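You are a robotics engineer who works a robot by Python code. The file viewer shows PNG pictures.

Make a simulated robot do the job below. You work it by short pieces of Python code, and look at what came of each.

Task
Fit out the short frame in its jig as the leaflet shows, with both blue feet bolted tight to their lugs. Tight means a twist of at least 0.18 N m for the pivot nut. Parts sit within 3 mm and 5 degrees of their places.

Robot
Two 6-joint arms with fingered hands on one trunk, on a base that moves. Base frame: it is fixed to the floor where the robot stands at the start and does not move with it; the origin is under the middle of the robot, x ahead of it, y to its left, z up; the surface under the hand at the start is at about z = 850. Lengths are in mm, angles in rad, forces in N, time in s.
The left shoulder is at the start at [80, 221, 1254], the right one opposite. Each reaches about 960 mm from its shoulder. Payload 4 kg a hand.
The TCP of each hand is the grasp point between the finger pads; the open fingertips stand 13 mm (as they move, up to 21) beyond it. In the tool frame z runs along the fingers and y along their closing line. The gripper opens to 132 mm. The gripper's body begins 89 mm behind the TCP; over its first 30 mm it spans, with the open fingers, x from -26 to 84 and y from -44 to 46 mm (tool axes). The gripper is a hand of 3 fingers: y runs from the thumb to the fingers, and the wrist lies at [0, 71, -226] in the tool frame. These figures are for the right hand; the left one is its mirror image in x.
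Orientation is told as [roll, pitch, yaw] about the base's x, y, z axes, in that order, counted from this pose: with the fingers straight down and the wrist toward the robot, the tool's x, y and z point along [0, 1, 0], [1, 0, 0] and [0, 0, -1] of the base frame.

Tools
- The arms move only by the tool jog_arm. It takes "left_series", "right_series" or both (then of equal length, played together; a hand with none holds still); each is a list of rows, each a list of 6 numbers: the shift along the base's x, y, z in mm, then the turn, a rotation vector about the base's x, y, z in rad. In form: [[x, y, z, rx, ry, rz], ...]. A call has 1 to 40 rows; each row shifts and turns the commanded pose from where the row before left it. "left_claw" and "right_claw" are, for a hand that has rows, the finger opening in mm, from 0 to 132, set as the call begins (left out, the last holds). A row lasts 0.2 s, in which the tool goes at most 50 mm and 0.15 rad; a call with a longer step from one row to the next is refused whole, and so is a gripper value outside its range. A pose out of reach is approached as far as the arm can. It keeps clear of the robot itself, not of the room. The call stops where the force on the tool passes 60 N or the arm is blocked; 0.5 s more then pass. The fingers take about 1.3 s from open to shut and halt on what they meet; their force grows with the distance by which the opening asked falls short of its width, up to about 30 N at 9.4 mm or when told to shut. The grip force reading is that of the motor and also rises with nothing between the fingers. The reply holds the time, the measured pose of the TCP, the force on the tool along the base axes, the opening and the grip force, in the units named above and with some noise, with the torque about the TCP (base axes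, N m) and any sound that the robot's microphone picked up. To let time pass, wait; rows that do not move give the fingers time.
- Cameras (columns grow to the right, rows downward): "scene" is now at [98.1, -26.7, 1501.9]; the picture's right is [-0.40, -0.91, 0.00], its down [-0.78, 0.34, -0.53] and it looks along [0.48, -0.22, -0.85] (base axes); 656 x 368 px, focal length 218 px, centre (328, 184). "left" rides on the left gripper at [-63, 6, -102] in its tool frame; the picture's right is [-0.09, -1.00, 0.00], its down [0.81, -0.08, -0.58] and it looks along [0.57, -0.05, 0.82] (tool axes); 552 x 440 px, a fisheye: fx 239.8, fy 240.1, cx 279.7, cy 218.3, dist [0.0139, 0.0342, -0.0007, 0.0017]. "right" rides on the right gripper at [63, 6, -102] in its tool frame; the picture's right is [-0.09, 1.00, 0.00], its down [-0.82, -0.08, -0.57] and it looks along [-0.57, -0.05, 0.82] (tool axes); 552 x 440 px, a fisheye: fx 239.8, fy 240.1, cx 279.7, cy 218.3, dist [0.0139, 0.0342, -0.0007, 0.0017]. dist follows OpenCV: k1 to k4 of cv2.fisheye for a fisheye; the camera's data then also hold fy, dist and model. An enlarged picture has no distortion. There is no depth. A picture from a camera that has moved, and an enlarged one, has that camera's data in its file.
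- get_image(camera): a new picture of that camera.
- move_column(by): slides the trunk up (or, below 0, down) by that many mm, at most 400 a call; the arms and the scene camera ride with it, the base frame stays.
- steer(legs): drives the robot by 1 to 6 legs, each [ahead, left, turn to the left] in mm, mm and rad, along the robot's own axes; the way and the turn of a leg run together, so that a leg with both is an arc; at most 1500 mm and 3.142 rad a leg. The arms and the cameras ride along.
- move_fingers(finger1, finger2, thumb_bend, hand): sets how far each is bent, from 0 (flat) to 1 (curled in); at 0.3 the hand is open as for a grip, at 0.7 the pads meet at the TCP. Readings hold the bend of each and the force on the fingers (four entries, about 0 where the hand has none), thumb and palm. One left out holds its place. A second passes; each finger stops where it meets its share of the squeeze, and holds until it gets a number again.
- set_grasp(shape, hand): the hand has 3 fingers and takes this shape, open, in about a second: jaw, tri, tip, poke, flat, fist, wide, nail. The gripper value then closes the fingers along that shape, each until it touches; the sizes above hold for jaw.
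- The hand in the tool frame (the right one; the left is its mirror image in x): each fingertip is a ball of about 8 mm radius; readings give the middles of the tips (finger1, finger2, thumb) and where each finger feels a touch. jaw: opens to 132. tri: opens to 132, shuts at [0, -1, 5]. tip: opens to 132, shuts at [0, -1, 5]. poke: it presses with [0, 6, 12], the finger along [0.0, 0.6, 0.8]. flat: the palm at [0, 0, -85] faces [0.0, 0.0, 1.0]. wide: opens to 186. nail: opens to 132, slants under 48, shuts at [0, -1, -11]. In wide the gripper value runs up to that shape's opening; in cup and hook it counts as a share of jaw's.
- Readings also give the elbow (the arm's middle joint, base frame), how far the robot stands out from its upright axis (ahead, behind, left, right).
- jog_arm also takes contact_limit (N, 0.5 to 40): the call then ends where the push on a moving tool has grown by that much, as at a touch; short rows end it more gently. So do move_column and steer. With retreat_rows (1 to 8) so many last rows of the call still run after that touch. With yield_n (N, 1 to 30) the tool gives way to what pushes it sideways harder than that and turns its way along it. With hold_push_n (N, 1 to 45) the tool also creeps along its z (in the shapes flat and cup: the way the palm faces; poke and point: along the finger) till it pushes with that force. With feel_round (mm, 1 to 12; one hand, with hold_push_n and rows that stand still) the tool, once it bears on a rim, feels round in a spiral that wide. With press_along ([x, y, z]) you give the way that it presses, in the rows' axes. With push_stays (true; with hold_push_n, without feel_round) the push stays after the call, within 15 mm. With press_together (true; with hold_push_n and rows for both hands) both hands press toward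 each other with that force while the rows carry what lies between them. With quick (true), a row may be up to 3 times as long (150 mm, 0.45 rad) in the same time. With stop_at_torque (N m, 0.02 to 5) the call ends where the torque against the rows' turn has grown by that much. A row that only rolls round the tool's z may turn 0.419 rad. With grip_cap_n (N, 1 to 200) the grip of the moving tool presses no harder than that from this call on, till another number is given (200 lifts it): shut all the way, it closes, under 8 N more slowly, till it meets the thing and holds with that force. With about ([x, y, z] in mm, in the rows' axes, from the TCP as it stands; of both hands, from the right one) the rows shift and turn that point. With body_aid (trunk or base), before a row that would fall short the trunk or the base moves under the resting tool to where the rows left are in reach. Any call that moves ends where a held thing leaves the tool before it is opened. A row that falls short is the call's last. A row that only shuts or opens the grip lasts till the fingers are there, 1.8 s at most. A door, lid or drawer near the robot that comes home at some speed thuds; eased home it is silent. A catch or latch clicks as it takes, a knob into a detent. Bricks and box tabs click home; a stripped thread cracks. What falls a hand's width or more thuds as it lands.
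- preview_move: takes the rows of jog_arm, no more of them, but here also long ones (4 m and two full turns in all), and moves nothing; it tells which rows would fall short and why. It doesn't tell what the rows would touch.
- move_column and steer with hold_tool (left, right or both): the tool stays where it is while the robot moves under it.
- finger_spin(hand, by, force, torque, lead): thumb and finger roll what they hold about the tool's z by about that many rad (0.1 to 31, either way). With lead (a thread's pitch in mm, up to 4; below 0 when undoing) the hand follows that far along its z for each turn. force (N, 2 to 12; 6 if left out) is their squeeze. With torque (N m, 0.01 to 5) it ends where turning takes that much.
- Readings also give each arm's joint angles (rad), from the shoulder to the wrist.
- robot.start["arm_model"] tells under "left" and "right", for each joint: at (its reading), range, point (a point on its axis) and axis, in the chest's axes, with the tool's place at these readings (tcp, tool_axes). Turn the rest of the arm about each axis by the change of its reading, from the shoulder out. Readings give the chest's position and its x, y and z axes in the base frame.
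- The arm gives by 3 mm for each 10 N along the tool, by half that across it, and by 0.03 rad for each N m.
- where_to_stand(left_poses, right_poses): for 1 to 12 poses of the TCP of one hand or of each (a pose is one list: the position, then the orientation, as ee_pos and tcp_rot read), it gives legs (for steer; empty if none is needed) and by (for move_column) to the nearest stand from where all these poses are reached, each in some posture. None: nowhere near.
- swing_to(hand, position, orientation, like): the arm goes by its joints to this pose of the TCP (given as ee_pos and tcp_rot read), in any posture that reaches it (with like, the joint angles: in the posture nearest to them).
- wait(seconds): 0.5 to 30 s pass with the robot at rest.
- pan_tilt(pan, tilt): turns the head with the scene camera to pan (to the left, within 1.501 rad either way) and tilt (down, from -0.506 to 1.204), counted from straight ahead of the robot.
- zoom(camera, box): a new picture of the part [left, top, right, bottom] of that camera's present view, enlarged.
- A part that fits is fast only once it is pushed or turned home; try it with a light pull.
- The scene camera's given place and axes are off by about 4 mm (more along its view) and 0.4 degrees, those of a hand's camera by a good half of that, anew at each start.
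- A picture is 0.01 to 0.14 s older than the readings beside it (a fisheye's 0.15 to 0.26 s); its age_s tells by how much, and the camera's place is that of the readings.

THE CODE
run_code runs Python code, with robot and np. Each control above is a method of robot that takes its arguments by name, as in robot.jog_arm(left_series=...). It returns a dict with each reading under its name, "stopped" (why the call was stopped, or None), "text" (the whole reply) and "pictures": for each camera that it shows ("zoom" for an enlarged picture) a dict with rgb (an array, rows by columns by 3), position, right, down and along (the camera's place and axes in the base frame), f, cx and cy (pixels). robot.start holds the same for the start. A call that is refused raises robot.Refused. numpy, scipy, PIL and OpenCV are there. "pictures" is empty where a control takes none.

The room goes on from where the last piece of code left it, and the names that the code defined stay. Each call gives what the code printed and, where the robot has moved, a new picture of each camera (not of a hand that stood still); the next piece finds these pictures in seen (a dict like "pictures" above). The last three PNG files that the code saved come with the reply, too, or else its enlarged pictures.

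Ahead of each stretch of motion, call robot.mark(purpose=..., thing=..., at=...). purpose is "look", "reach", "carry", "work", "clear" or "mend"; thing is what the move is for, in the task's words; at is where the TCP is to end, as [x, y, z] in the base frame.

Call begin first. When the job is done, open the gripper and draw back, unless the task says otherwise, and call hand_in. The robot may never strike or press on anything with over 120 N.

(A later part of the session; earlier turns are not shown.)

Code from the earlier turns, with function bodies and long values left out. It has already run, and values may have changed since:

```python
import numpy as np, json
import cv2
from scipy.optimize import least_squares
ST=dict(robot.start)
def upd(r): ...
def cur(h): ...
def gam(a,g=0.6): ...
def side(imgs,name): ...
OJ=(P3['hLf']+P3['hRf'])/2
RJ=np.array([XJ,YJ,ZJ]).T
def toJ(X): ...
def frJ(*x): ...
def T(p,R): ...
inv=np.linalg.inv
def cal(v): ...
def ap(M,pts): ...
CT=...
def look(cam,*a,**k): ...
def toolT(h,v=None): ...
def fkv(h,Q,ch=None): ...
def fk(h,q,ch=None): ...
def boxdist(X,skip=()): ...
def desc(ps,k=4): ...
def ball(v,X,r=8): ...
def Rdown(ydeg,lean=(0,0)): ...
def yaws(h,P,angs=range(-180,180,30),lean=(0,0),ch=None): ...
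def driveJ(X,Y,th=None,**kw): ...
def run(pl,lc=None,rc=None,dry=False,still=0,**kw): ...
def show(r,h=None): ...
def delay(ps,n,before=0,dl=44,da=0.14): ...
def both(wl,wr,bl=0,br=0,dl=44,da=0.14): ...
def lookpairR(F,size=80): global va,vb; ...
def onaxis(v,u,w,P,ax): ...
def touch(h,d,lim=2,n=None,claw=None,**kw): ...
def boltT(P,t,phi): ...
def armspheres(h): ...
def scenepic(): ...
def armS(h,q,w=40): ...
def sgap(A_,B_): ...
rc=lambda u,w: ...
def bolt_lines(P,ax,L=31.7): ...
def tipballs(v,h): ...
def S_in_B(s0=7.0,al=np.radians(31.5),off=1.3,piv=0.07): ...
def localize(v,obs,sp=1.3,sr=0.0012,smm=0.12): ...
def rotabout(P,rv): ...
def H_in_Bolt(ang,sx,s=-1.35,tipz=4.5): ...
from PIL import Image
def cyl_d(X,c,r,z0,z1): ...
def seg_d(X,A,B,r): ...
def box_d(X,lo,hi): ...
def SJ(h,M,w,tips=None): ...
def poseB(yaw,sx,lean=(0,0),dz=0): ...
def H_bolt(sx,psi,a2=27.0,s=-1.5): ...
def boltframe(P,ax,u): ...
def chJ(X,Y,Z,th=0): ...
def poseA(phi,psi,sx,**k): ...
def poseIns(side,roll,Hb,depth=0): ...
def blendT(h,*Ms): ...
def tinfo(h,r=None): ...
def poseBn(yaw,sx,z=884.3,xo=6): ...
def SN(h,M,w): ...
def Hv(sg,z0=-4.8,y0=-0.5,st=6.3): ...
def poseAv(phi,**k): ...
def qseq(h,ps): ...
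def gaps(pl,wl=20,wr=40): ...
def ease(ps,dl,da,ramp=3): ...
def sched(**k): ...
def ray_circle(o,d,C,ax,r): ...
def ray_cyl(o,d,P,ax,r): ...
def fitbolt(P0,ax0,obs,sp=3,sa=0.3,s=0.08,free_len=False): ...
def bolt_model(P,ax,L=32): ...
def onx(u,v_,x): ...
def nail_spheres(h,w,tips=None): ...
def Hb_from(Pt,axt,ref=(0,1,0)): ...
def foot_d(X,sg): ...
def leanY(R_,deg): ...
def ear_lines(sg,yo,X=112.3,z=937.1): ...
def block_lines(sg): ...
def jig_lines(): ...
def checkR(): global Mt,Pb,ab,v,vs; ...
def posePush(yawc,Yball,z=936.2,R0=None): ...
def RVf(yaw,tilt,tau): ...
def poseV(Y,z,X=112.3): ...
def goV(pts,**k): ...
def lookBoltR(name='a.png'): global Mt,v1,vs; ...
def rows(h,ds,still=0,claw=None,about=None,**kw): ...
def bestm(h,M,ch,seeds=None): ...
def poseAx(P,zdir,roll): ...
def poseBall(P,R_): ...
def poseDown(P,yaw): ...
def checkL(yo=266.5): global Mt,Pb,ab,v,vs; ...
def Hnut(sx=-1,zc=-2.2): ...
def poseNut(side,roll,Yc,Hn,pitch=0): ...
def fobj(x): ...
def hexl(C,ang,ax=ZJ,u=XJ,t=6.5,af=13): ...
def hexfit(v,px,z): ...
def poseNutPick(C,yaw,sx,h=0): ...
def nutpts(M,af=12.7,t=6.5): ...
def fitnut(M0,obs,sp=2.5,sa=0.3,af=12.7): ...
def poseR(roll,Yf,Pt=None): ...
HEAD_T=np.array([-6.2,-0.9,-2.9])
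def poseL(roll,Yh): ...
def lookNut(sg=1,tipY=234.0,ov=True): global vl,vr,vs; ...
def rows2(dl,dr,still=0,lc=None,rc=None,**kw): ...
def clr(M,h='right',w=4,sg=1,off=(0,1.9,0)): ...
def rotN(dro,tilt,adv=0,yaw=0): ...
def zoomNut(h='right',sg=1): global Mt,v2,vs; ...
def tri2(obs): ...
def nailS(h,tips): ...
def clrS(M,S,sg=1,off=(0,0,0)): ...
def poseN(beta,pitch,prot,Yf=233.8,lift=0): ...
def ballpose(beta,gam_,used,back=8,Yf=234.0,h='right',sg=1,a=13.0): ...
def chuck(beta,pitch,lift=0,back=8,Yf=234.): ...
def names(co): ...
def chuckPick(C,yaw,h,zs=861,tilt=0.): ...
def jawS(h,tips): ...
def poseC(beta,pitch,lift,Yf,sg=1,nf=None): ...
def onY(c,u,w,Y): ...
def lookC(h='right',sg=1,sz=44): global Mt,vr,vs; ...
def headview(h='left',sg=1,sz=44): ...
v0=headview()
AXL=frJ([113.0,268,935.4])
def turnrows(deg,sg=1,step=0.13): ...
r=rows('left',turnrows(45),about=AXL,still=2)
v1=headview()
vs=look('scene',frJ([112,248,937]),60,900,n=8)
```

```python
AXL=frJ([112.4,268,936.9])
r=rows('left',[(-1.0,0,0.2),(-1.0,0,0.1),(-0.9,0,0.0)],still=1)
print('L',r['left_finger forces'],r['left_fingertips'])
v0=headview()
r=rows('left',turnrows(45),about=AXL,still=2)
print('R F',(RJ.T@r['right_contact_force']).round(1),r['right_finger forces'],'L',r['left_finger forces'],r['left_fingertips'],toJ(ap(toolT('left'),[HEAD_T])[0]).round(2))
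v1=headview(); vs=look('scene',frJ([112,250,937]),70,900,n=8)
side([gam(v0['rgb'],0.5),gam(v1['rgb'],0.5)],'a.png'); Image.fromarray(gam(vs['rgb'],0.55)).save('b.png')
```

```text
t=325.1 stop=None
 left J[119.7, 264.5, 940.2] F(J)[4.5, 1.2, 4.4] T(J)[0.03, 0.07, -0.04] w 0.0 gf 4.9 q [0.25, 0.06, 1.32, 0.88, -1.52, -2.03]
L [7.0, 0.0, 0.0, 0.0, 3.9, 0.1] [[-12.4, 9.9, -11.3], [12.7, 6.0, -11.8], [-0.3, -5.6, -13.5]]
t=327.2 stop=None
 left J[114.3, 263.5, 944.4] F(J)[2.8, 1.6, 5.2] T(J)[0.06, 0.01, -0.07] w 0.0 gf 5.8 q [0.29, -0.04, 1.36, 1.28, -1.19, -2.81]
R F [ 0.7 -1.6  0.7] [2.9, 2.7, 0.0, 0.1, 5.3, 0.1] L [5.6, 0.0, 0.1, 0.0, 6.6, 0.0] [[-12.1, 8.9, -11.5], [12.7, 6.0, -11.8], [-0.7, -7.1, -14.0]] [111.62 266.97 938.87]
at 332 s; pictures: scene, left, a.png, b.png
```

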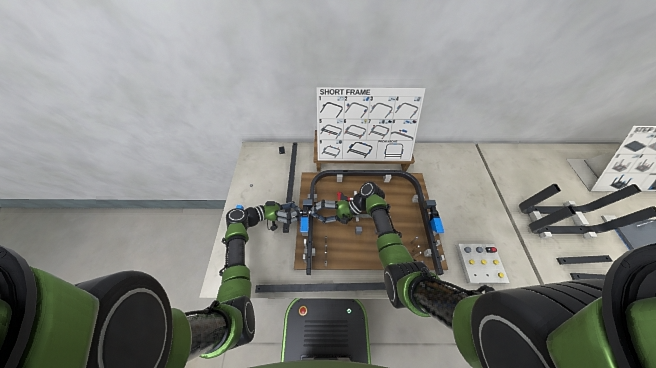

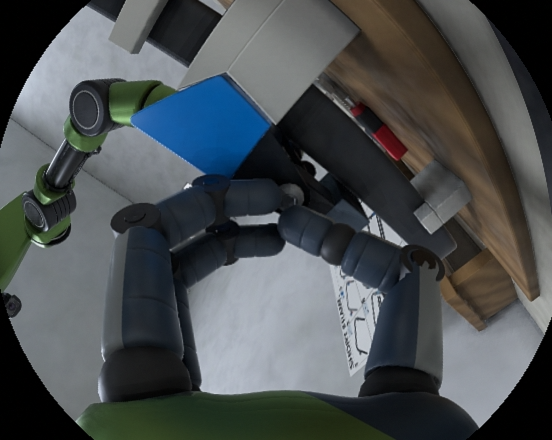

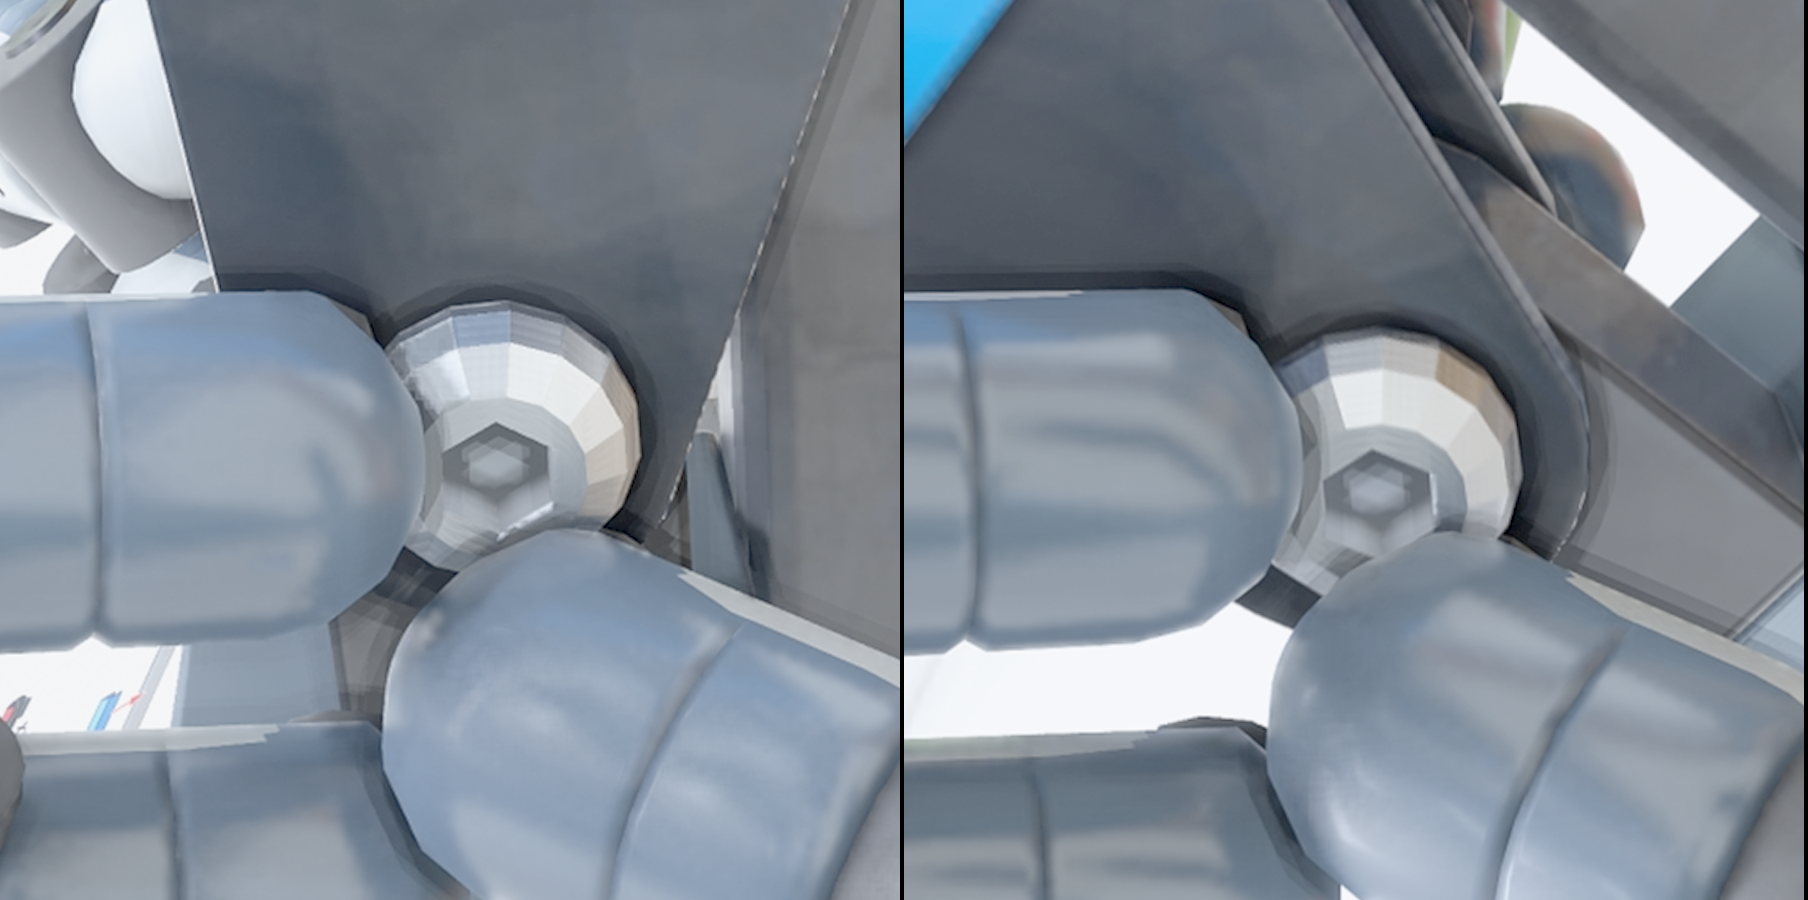

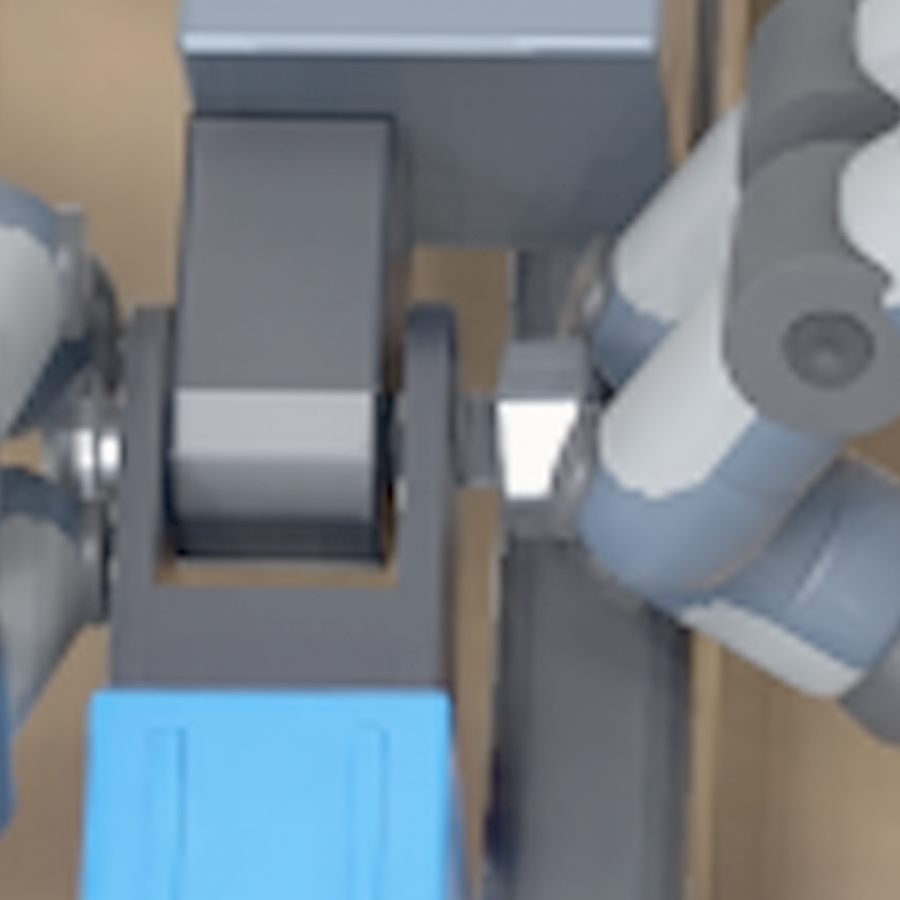

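```python
HT=np.array([-6.3,-1.2,-2.9]); AXJ={1:np.array([112.4,266.5,936.9])}
def rollOf(h):
    y=RJ.T@cur(h)[1][:,1]; return np.degrees(np.arctan2(y[2],y[0]))
def headErr(h,sg):
    return AXJ[sg]-toJ(ap(toolT(h),[HT*[sg,1,1]])[0])
def addrows(rw,d,k0=0,k1=None):
    rw=[np.array(x,float) for x in rw]; k1=len(rw) if k1 is None else k1
    for x in rw[k0:k1]: x[:3]+=np.array(d)/(k1-k0)
    return [tuple(x) for x in rw]
def stroke(h,sg,lo=56,hi=146,pre=(0,0,0),mid=(0,0,0),log=True):
    o='right' if h=='left' else 'left'
    hp=lambda: ap(T(*cur(h)),[HT*[sg,1,1]])[0]
    r=robot.jog_arm(**{h+'_series':JR([(0,0,0,0,0,0)]+addrows(turnrows(lo-rollOf(h),1,0.27),pre)+[(0,0,0,0,0,0)]),h+'_claw':8},about=(hp()-cur(h)[0]).round(2).tolist(),quick=True); upd(r)
    e=headErr(h,sg); e0=e.copy(); e=np.clip(e,-2.5,2.5)*0.8
    r=robot.jog_arm(**{h+'_series':JR([tuple(e)+(0,0,0),(0,0,0,0,0,0)]+addrows(turnrows(hi-rollOf(h),1,0.145),mid)),h+'_claw':0},about=(hp()-cur(h)[0]).round(2).tolist()); upd(r)
    if log: print('t %.1f stop %s err at regrip %s end %s roll %.0f F %s T %.2f fing %s | other F %s %s'%(r['time_s'],r['stopped'],e0.round(1),headErr(h,sg).round(1),rollOf(h),(RJ.T@r[h+'_contact_force']).round(1),(RJ.T@r[h+'_torque'])[1],r[h+'_finger forces'],(RJ.T@r[o+'_contact_force']).round(1),r[o+'_finger forces']))
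    return r
def JR(ds): return [np.r_[RJ@np.array(d[:3],float),RJ@np.array(d[3:] if len(d)>3 else [0,0,0],float)].round(4).tolist() for d in ds]
print(rollOf('left'),headErr('left',1))
r=stroke('left',1)
v1=headview(); vs=look('scene',frJ([112,250,937]),70,900,n=8)
side([gam(v1['rgb'],0.5),gam(vs['rgb'],0.55)],'a.png')
```

```text
146.48193939904584 [ 0.84 -0.45 -1.2 ]
t 343.1 stop None err at regrip [ 1.8 -0.9 -0.5] end [1.  0.8 0.4] roll 146 F [ 1.4  3.1 -1.2] T -0.02 fing [5.0, 0.1, 0.0, 0.1, 5.0, 0.0] | other F [-0.5 -1.8  0. ] [2.9, 2.3, 0.0, 0.0, 5.6, 0.1]
at 343 s; pictures: scene, a.png
```

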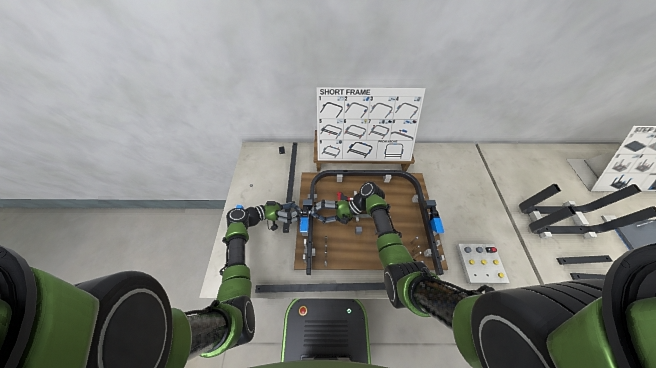

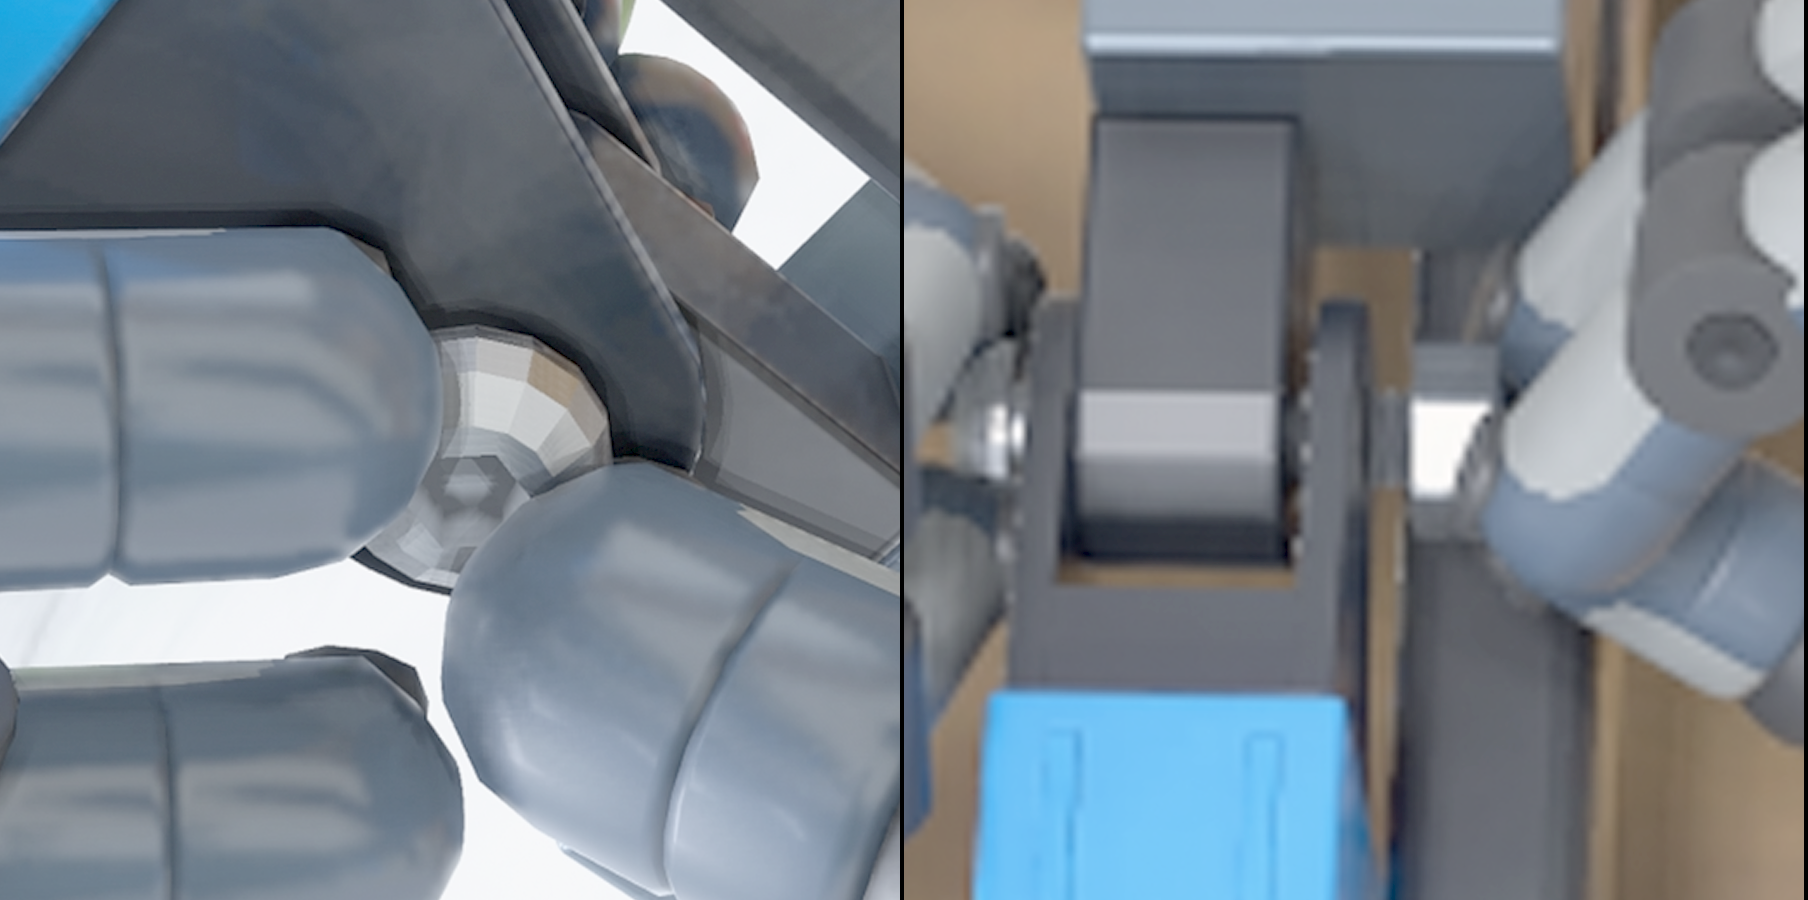

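```python
AXJ[1]=np.array([112.2,267.0,936.7])
for k in range(3):
    r=stroke('left',1,pre=(0.6,0.2,0))
    if r['stopped']: break
v1=headview(); vs=look('scene',frJ([112,250,937]),70,900,n=8)
side([gam(v1['rgb'],0.5),gam(vs['rgb'],0.55)],'a.png')
```

```text
t 349.0 stop None err at regrip [ 0.   0.1 -0.5] end [ 0.2  1.3 -0.1] roll 146 F [1.1 1.7 0.4] T 0.03 fing [3.9, 0.0, 0.0, 0.1, 3.2, 0.1] | other F [-0.4 -1.9 -0.4] [2.5, 1.9, 0.1, 0.0, 6.2, 0.0]
t 354.9 stop None err at regrip [-0.4  0.8  0.8] end [-0.8  1.1 -0.1] roll 146 F [-0.3  1.7  2.9] T 0.03 fing [5.7, 0.1, 0.0, 0.0, 4.5, 0.0] | other F [-0.  -1.3 -0.2] [2.5, 2.8, 0.0, 0.0, 5.3, 0.1]
t 361.4 stop None err at regrip [ 0.1 -0.3  0.1] end [-1.8  0.2 -0.6] roll 146 F [0.2 1.  4. ] T 0.04 fing [6.6, 0.0, 0.0, 0.0, 3.8, 0.0] | other F [ 0.3 -0.7  1.2] [2.8, 2.9, 0.0, 0.1, 4.6, 0.0]
at 361 s; pictures: scene, a.png
```

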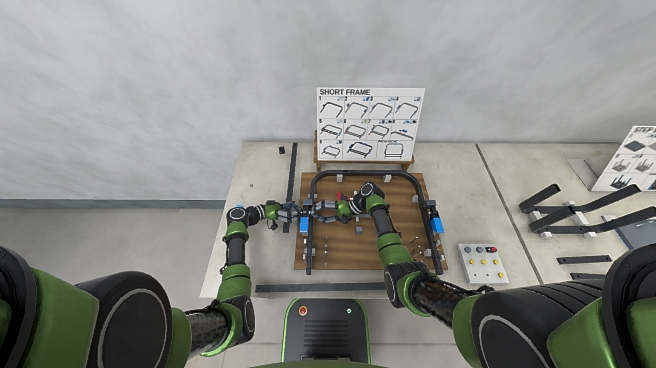

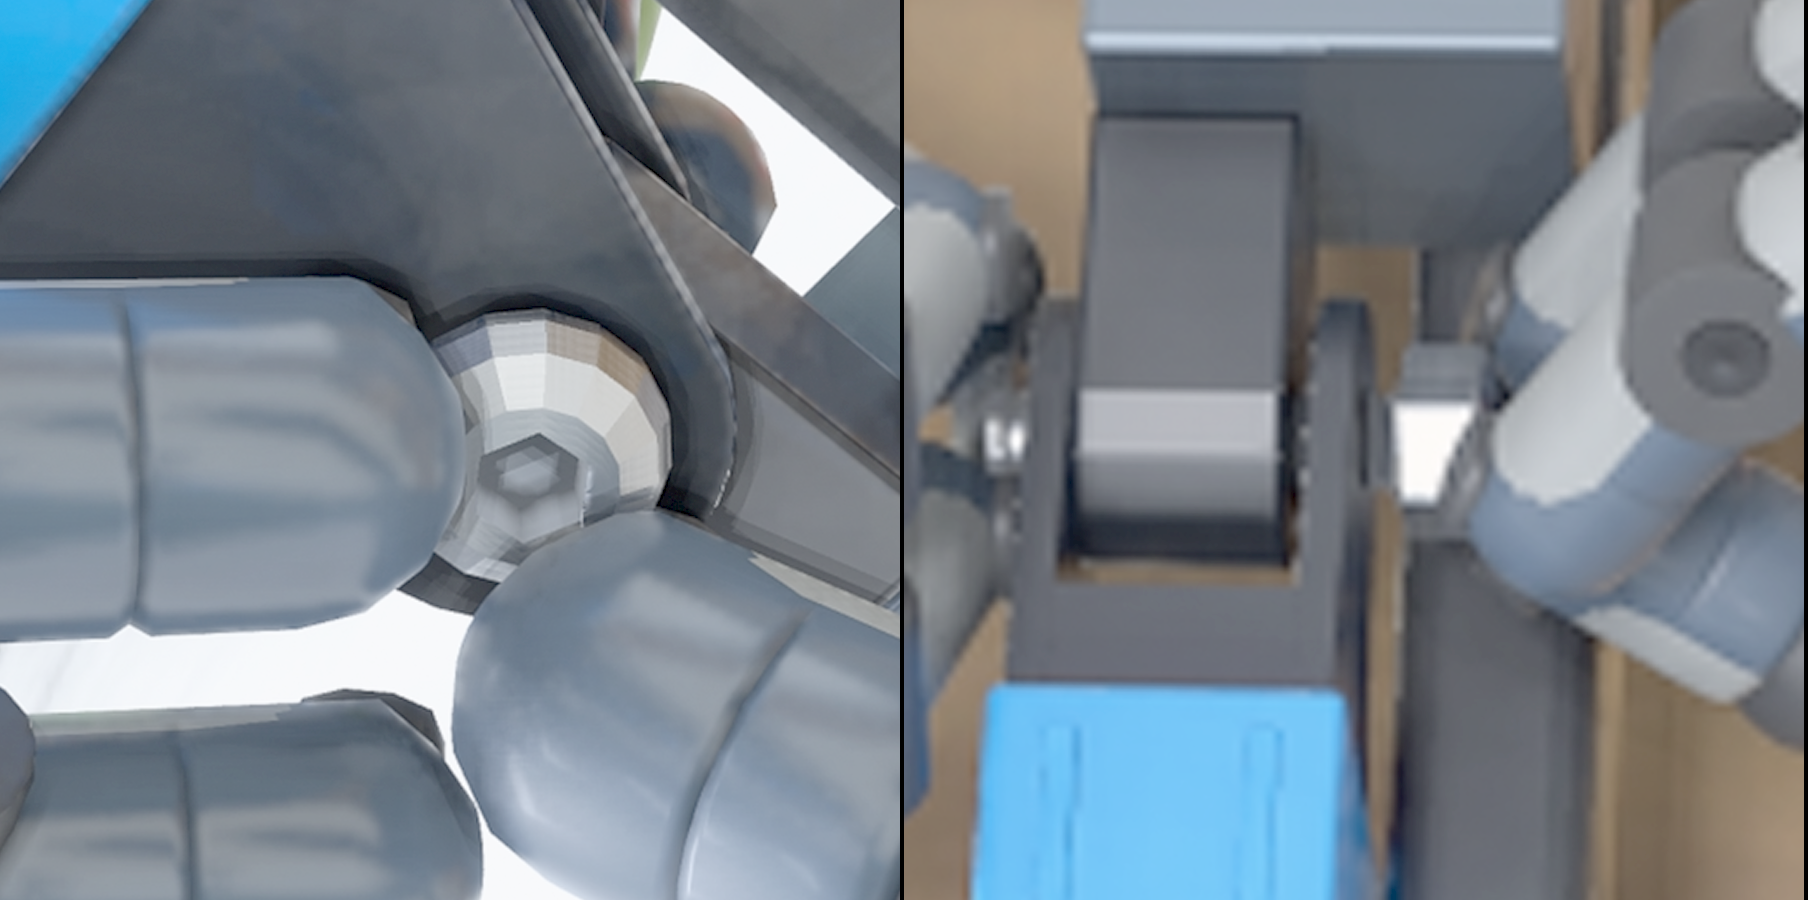

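```python
r=rows('right',[(0,1.0,0.4)])
for k in range(4):
    r=stroke('left',1,pre=(0.2,0.1,0),mid=(-0.5,0.3,0.2))
    if r['stopped']: break
v1=headview(); vs=look('scene',frJ([112,250,937]),70,900,n=8)
side([gam(v1['rgb'],0.5),gam(vs['rgb'],0.55)],'a.png')
```

```text
t=361.8 stop=None
 right J[111.1, 219.2, 936.5] F(J)[-0.1, -2.7, 0.8] T(J)[-0.02, -0.01, -0.05] w 0.0 gf 5.8 q [-0.11, 0.19, 1.16, 0.87, -1.71, -1.25]
t 368.3 stop None err at regrip [-0.9  0.1  0.8] end [-0.8  0.4 -0.4] roll 146 F [-0.3  0.7  2.3] T 0.01 fing [5.6, 0.0, 0.0, 0.0, 5.3, 0.0] | other F [ 0.6 -0.7  0.1] [2.5, 2.9, 0.0, 0.0, 5.7, 0.0]
t 374.7 stop None err at regrip [ 0.3 -0.3 -0.4] end [-0.6  0.5 -1.1] roll 146 F [-0.5  3.5  1.1] T 0.01 fing [6.1, 0.1, 0.0, 0.0, 4.6, 0.0] | other F [-0.3 -2.4  0.3] [2.6, 2.9, 0.0, 0.0, 6.5, 0.0]
t 381.5 stop None err at regrip [-0.6  1.1 -0.2] end [-0.1 -0.5 -0.4] roll 146 F [1.3 1.9 0.2] T 0.00 fing [5.5, 0.1, 0.0, 0.0, 4.9, 0.0] | other F [ 0.1 -2.1  0.6] [1.8, 1.6, 0.0, 0.0, 5.0, 0.1]
t 392.4 stop None err at regrip [ 0.7 -0.1  0.3] end [-0.5 -0.2 -0.7] roll 146 F [-1.8  0.5  2.6] T 0.08 fing [6.4, 0.0, 0.0, 0.0, 1.9, 0.0] | other F [-0.1 -1.4  0.9] [3.0, 3.1, 0.0, 0.0, 3.1, 0.0]
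at 392 s; pictures: scene, a.png
```

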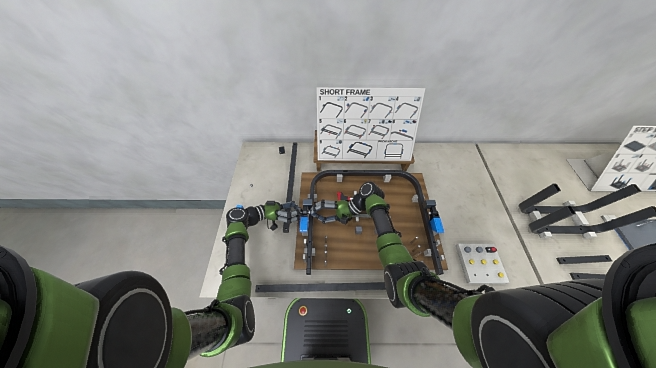

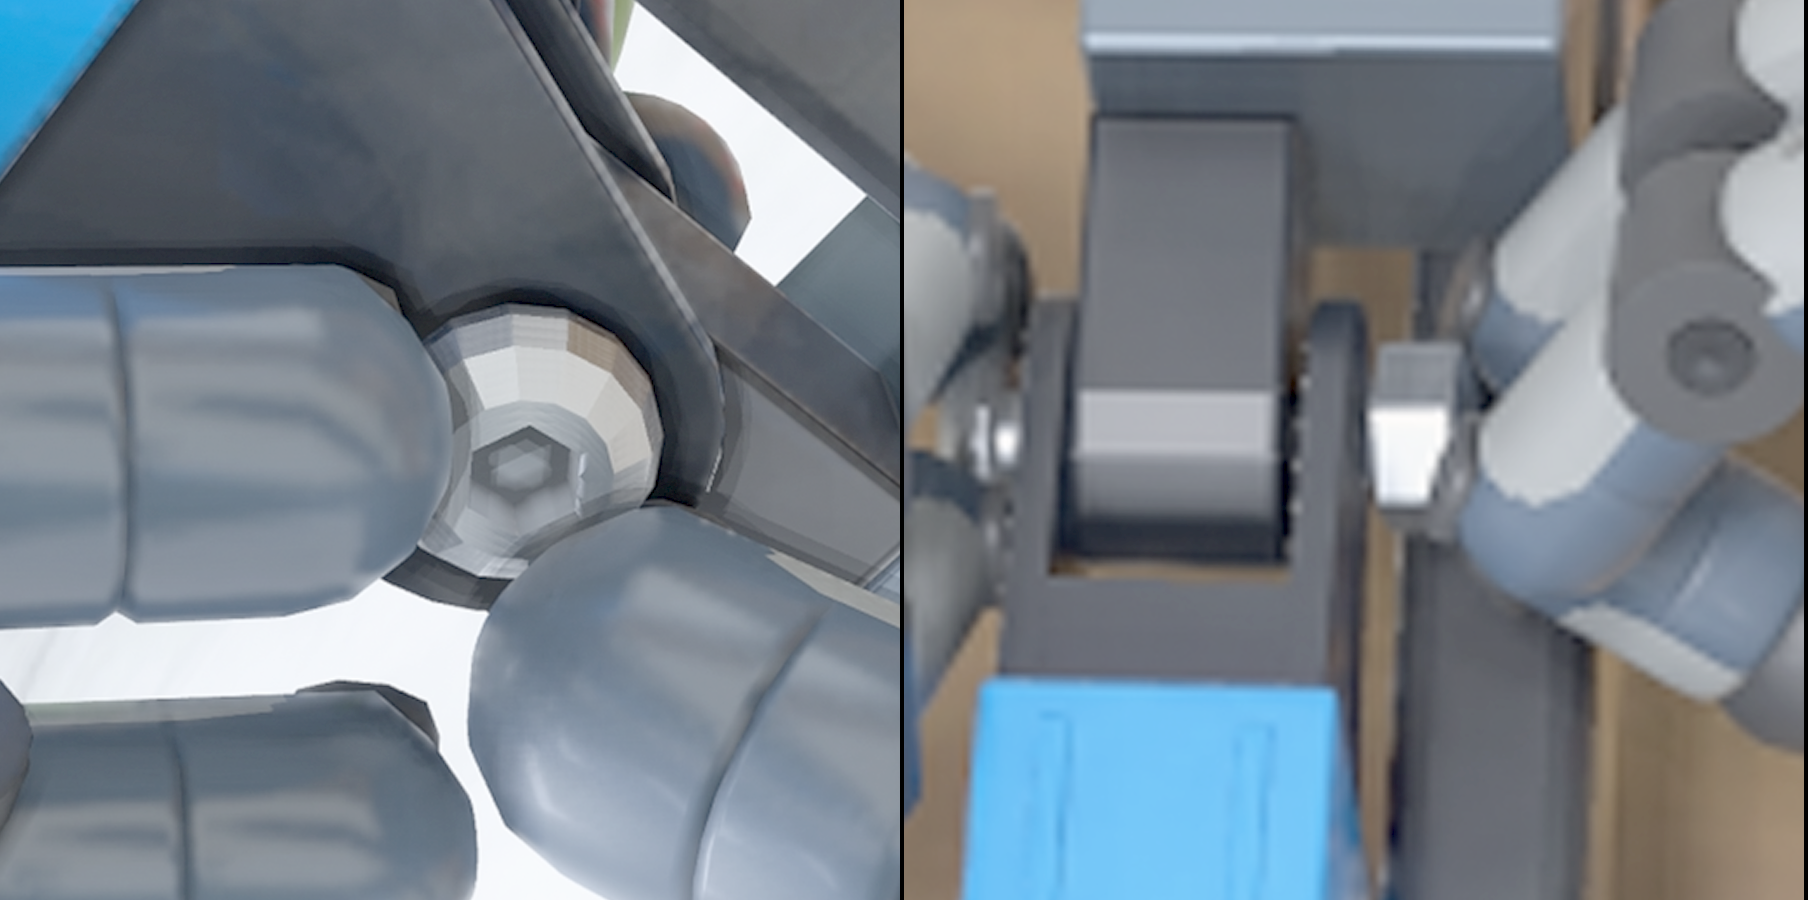

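```python
for k in range(2):
    r=stroke('left',1,pre=(0.2,0.1,0),mid=(-0.7,0.3,0.0))
    if r['stopped']: break
v1=headview(); vs=look('scene',frJ([112,250,937]),70,900,n=8)
side([gam(v1['rgb'],0.5),gam(vs['rgb'],0.55)],'a.png')
v=look('scene',frJ([80,250,925]),170,900,n=4); Image.fromarray(gam(v['rgb'],0.6)).save('b.png')
```

```text
t 399.1 stop None err at regrip [ 0.1  0.4 -0.9] end [0.2 0.5 0.8] roll 146 F [-0.3  1.2  3.2] T 0.04 fing [6.6, 0.1, 0.1, 0.1, 5.4, 0.1] | other F [ 0.7 -0.6  0.9] [2.8, 2.7, 0.0, 0.1, 4.2, 0.0]
t 406.0 stop None err at regrip [0.5 0.3 0.3] end [ 0.7 -0.3  0. ] roll 146 F [1.5 1.  0. ] T 0.01 fing [8.8, 0.1, 0.0, 0.1, 5.7, 0.0] | other F [-0.8 -1.3  1.4] [2.3, 2.0, 0.0, 0.0, 0.0, 0.1]
at 406 s; pictures: scene, a.png, b.png
```

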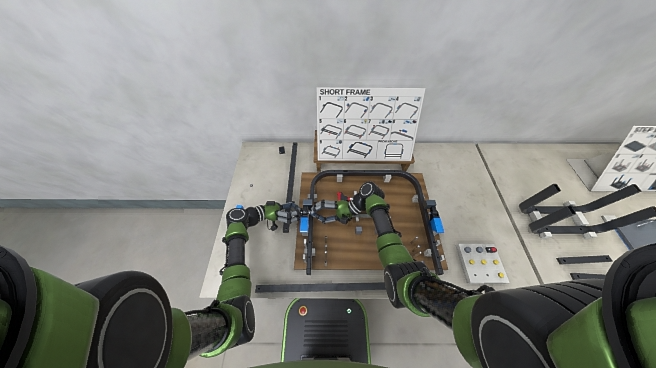

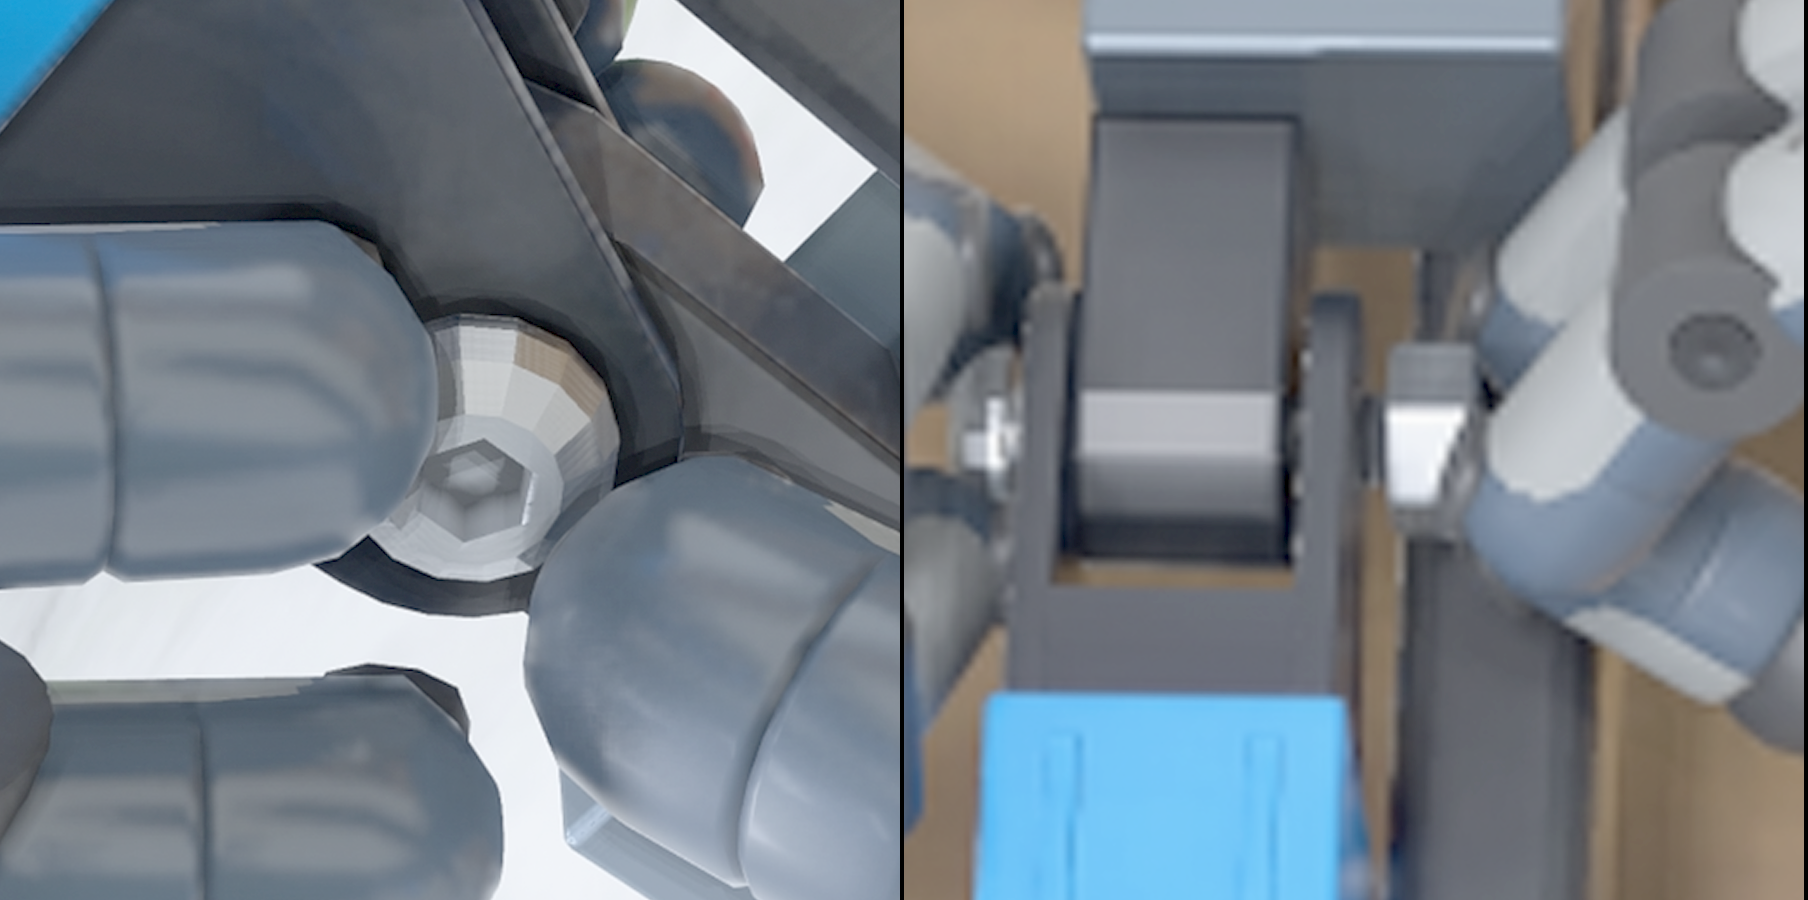

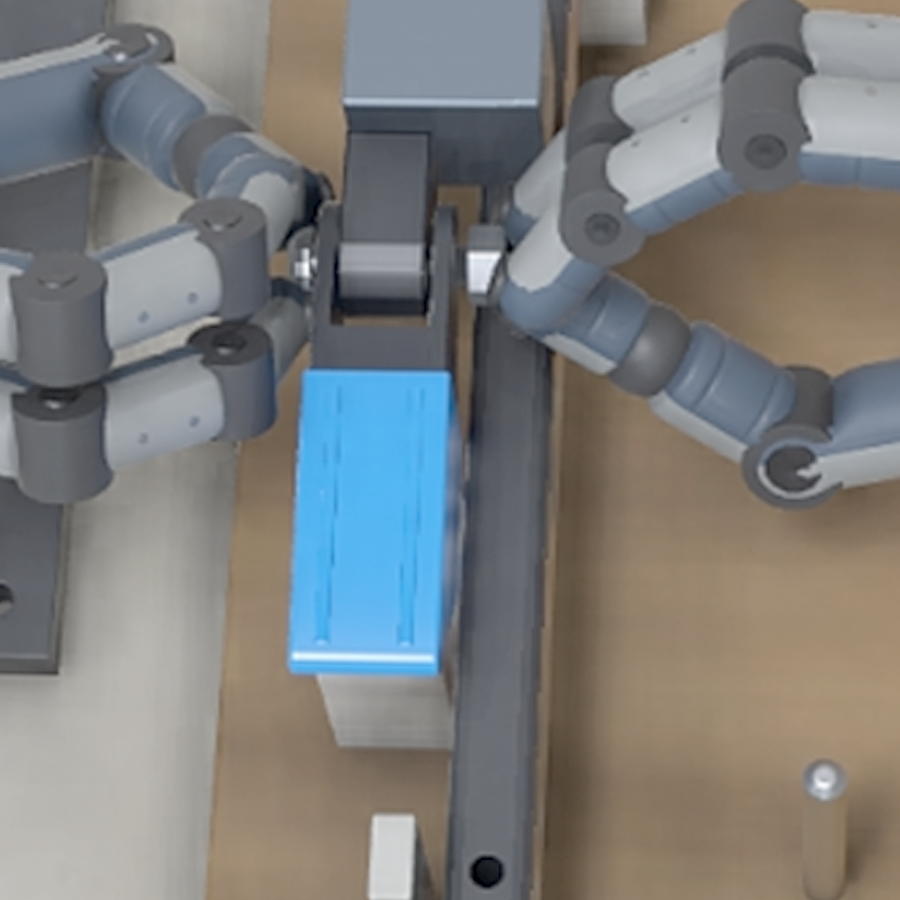

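```python
print(ST['left_fingertips'],[l for l in ST['text'].split('\n') if 'touch' in l])
def headmap(h='left',sg=1,Y=270.0,sz=22,n=3):
    """the head seen square on, X to the right, z up"""
    v_=look(h,frJ([112.3,sg*268,937]),40,900,n=n); c_v=cal(v_); g=np.linspace(-sz/2,sz/2,440)
    U,V=np.meshgrid(112.3+g,937-g); W=(np.c_[U.ravel(),np.full(U.size,sg*Y),V.ravel()])@RJ.T+OJ-c_v['position']
    z=W@c_v['along']; mu=(c_v['cx']+c_v['f']*(W@c_v['right'])/z-0.5).reshape(U.shape); mv=(c_v['cy']+c_v['f']*(W@c_v['down'])/z-0.5).reshape(U.shape)
    return cv2.remap(gam(v_['rgb'],0.5),mu.astype(np.float32),mv.astype(np.float32),cv2.INTER_LINEAR)
def gapview(sg=1): return gam(look('scene',frJ([112,sg*250,937]),60,900,n=6)['rgb'],0.55)[230:670]
hm=[headmap()]
h='left'; hp=lambda: ap(T(*cur(h)),[HT])[0]
rw=[(0,0,0,0,0,0),(0,1.5,0,0,0,0)]+turnrows(56-rollOf(h),1,0.27)+[(0,0,0,0,0,0)]*2
r=show(robot.jog_arm(left_series=JR(rw),left_claw=8,about=(hp()-cur(h)[0]).round(2).tolist(),quick=True))
print(headErr('left',1),r['left_finger forces'],r['right_finger forces'],r['left_fingertips'])
hm.append(headmap()); side(hm+[gapview()],'a.png')
```

```text
[[-11.6, 9.7, -10.6], [13.0, 3.8, -13.2], [0.3, -12.9, -10.4]] ['left_touch: [[-9.1, 4.7, -5.4], -, [-2.6, -11.2, -1.8]]', 'right_touch: [[6.5, 2.1, 8.7], [-7.4, 2.6, 11.9], -]']
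t=409.1 stop=None
 left J[115.3, 265.5, 933.9] F(J)[-0.8, -0.3, -1.0] T(J)[0.04, 0.01, 0.0] w 7.8 gf 0.1 q [0.23, 0.23, 1.05, 0.79, -1.92, -1.49]
 right J[110.2, 220.3, 936.4] F(J)[0.4, -0.7, 0.4] T(J)[-0.02, -0.01, 0.0] w 0.0 gf 4.9 q [-0.12, 0.18, 1.16, 0.87, -1.71, -1.25]
[ 2.47 -1.54 -0.06] [0.1, 0.1, 0.1, 0.0, 0.0, 0.0] [0.0, 1.6, 0.0, 0.0, 0.0, 0.0] [[-11.8, 11.9, -10.8], [12.0, 11.7, -11.4], [0.6, -12.9, -11.5]]
at 409 s; pictures: scene, left, a.png
```

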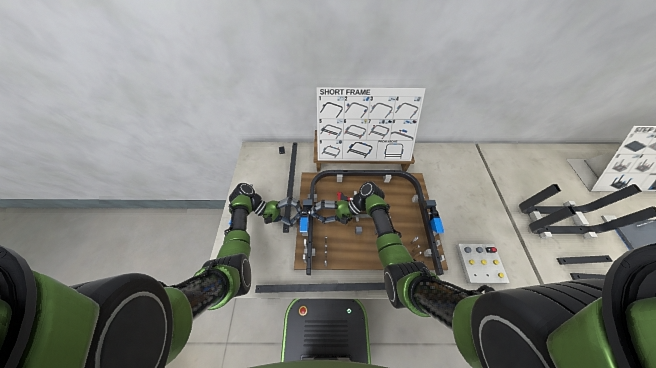

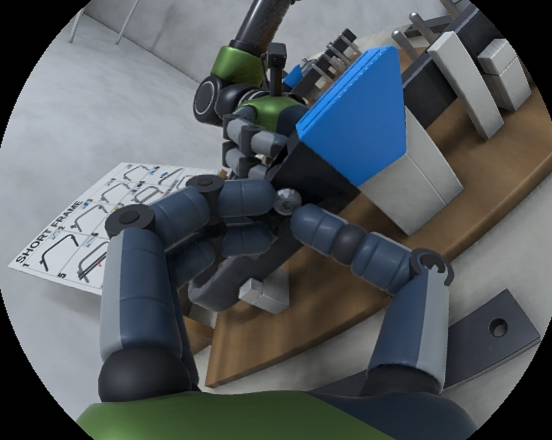

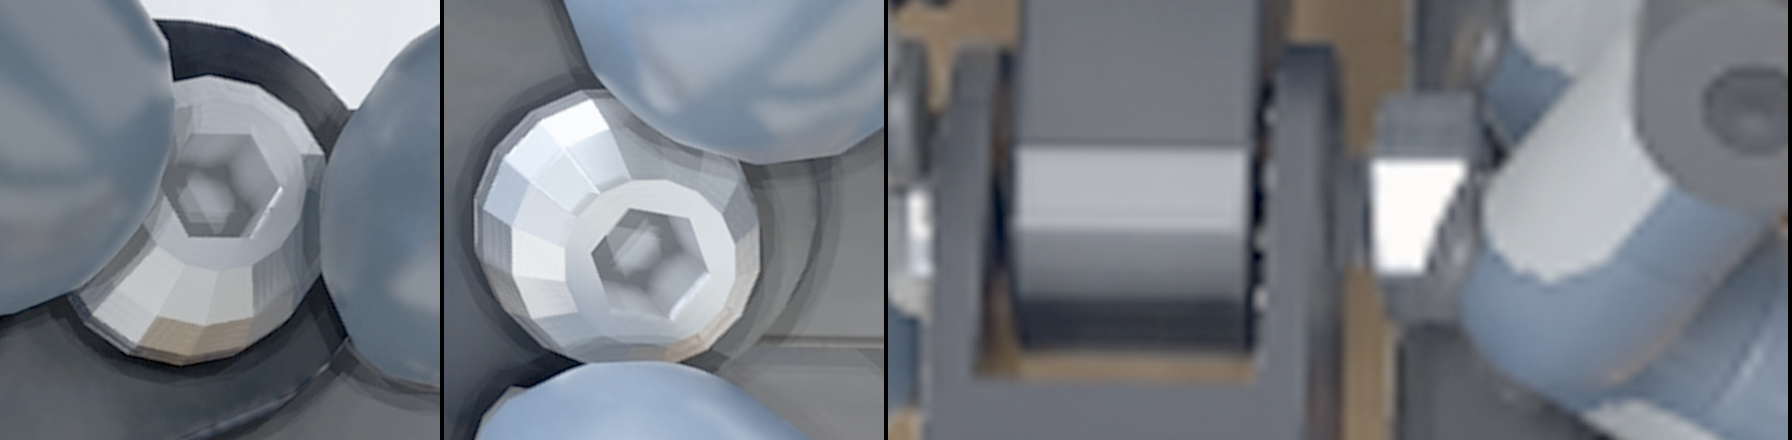

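```python
AXJ[1]=np.array([112.2,267.4,936.7])
def back(h,sg,lo=56,pre=(0,0,0),off=2.2):
    hp=ap(T(*cur(h)),[HT*[sg,1,1]])[0]
    rw=[(0,sg*off*0.5,0,0,0,0),(0,sg*off*0.5,0,0,0,0)]+addrows(turnrows(lo-rollOf(h),1,0.28),pre)+[(0,0,0,0,0,0)]
    r=robot.jog_arm(**{h+'_series':JR(rw),h+'_claw':9},about=(hp-cur(h)[0]).round(2).tolist(),quick=True); upd(r); return r
def fwd(h,sg,hi=146,mid=(0,0,0),**kw):
    o='right' if h=='left' else 'left'; hp=ap(T(*cur(h)),[HT*[sg,1,1]])[0]
    e0=headErr(h,sg); e=np.clip(e0,-3,3)*[0.8,1,0.8]
    r=robot.jog_arm(**{h+'_series':JR([tuple(e)+(0,0,0)])}); upd(r)
    r=robot.jog_arm(**{h+'_series':JR([(0,0,0,0,0,0)]*2+addrows(turnrows(hi-rollOf(h),1,0.145),mid)),h+'_claw':0},about=(hp+RJ@e-cur(h)[0]).round(2).tolist(),**kw); upd(r)
    print('t %.1f stop %s err %s end %s roll %.0f F %s T %.2f fing %s thumb y %.1f| other F %s %s'%(r['time_s'],r['stopped'],e0.round(1),headErr(h,sg).round(1),rollOf(h),(RJ.T@r[h+'_contact_force']).round(1),(RJ.T@r[h+'_torque'])[1],np.array(r[h+'_finger forces'])[[0,1,4]],r[h+'_fingertips'][2][1],(RJ.T@r[o+'_contact_force']).round(1),np.array(r[o+'_finger forces'])[[0,1,4]]))
    return r
r=rows('right',[(0.6,0.6,-0.4)])
hm=[headmap()]
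r=fwd('left',1,mid=(-0.5,0.3,0)); hm.append(headmap()); g1=gapview()
r=back('left',1,pre=(0.5,0,0)); hm.append(headmap())
r=fwd('left',1,mid=(-0.5,0.3,0)); hm.append(headmap()); g2=gapview()
side(hm,'a.png'); side([g1,g2],'b.png')
```

```text
t=409.5 stop=None
 right J[110.1, 220.3, 936.4] F(J)[0.6, 0.3, 1.0] T(J)[-0.02, -0.0, 0.05] w 0.0 gf 5.3 q [-0.12, 0.18, 1.16, 0.87, -1.71, -1.25]
t 413.8 stop None err [ 2.4 -1.1 -0.1] end [ 1.8 -0.  -1.3] roll 146 F [ 4.1 -0.9 -0.8] T 0.01 fing [5.7 0.  7. ] thumb y -7.9| other F [-0.8 -2.5  1.6] [2.4 2.6 7. ]
t 420.4 stop None err [ 2.5 -2.3 -0.5] end [-0.  -0.4 -1.5] roll 146 F [-0.1 -0.3 -0.1] T -0.01 fing [4.9 0.1 4.8] thumb y -7.6| other F [ 0.1 -2.   2.1] [3.1 3.5 6.7]
at 420 s; pictures: scene, left, a.png, b.png
```

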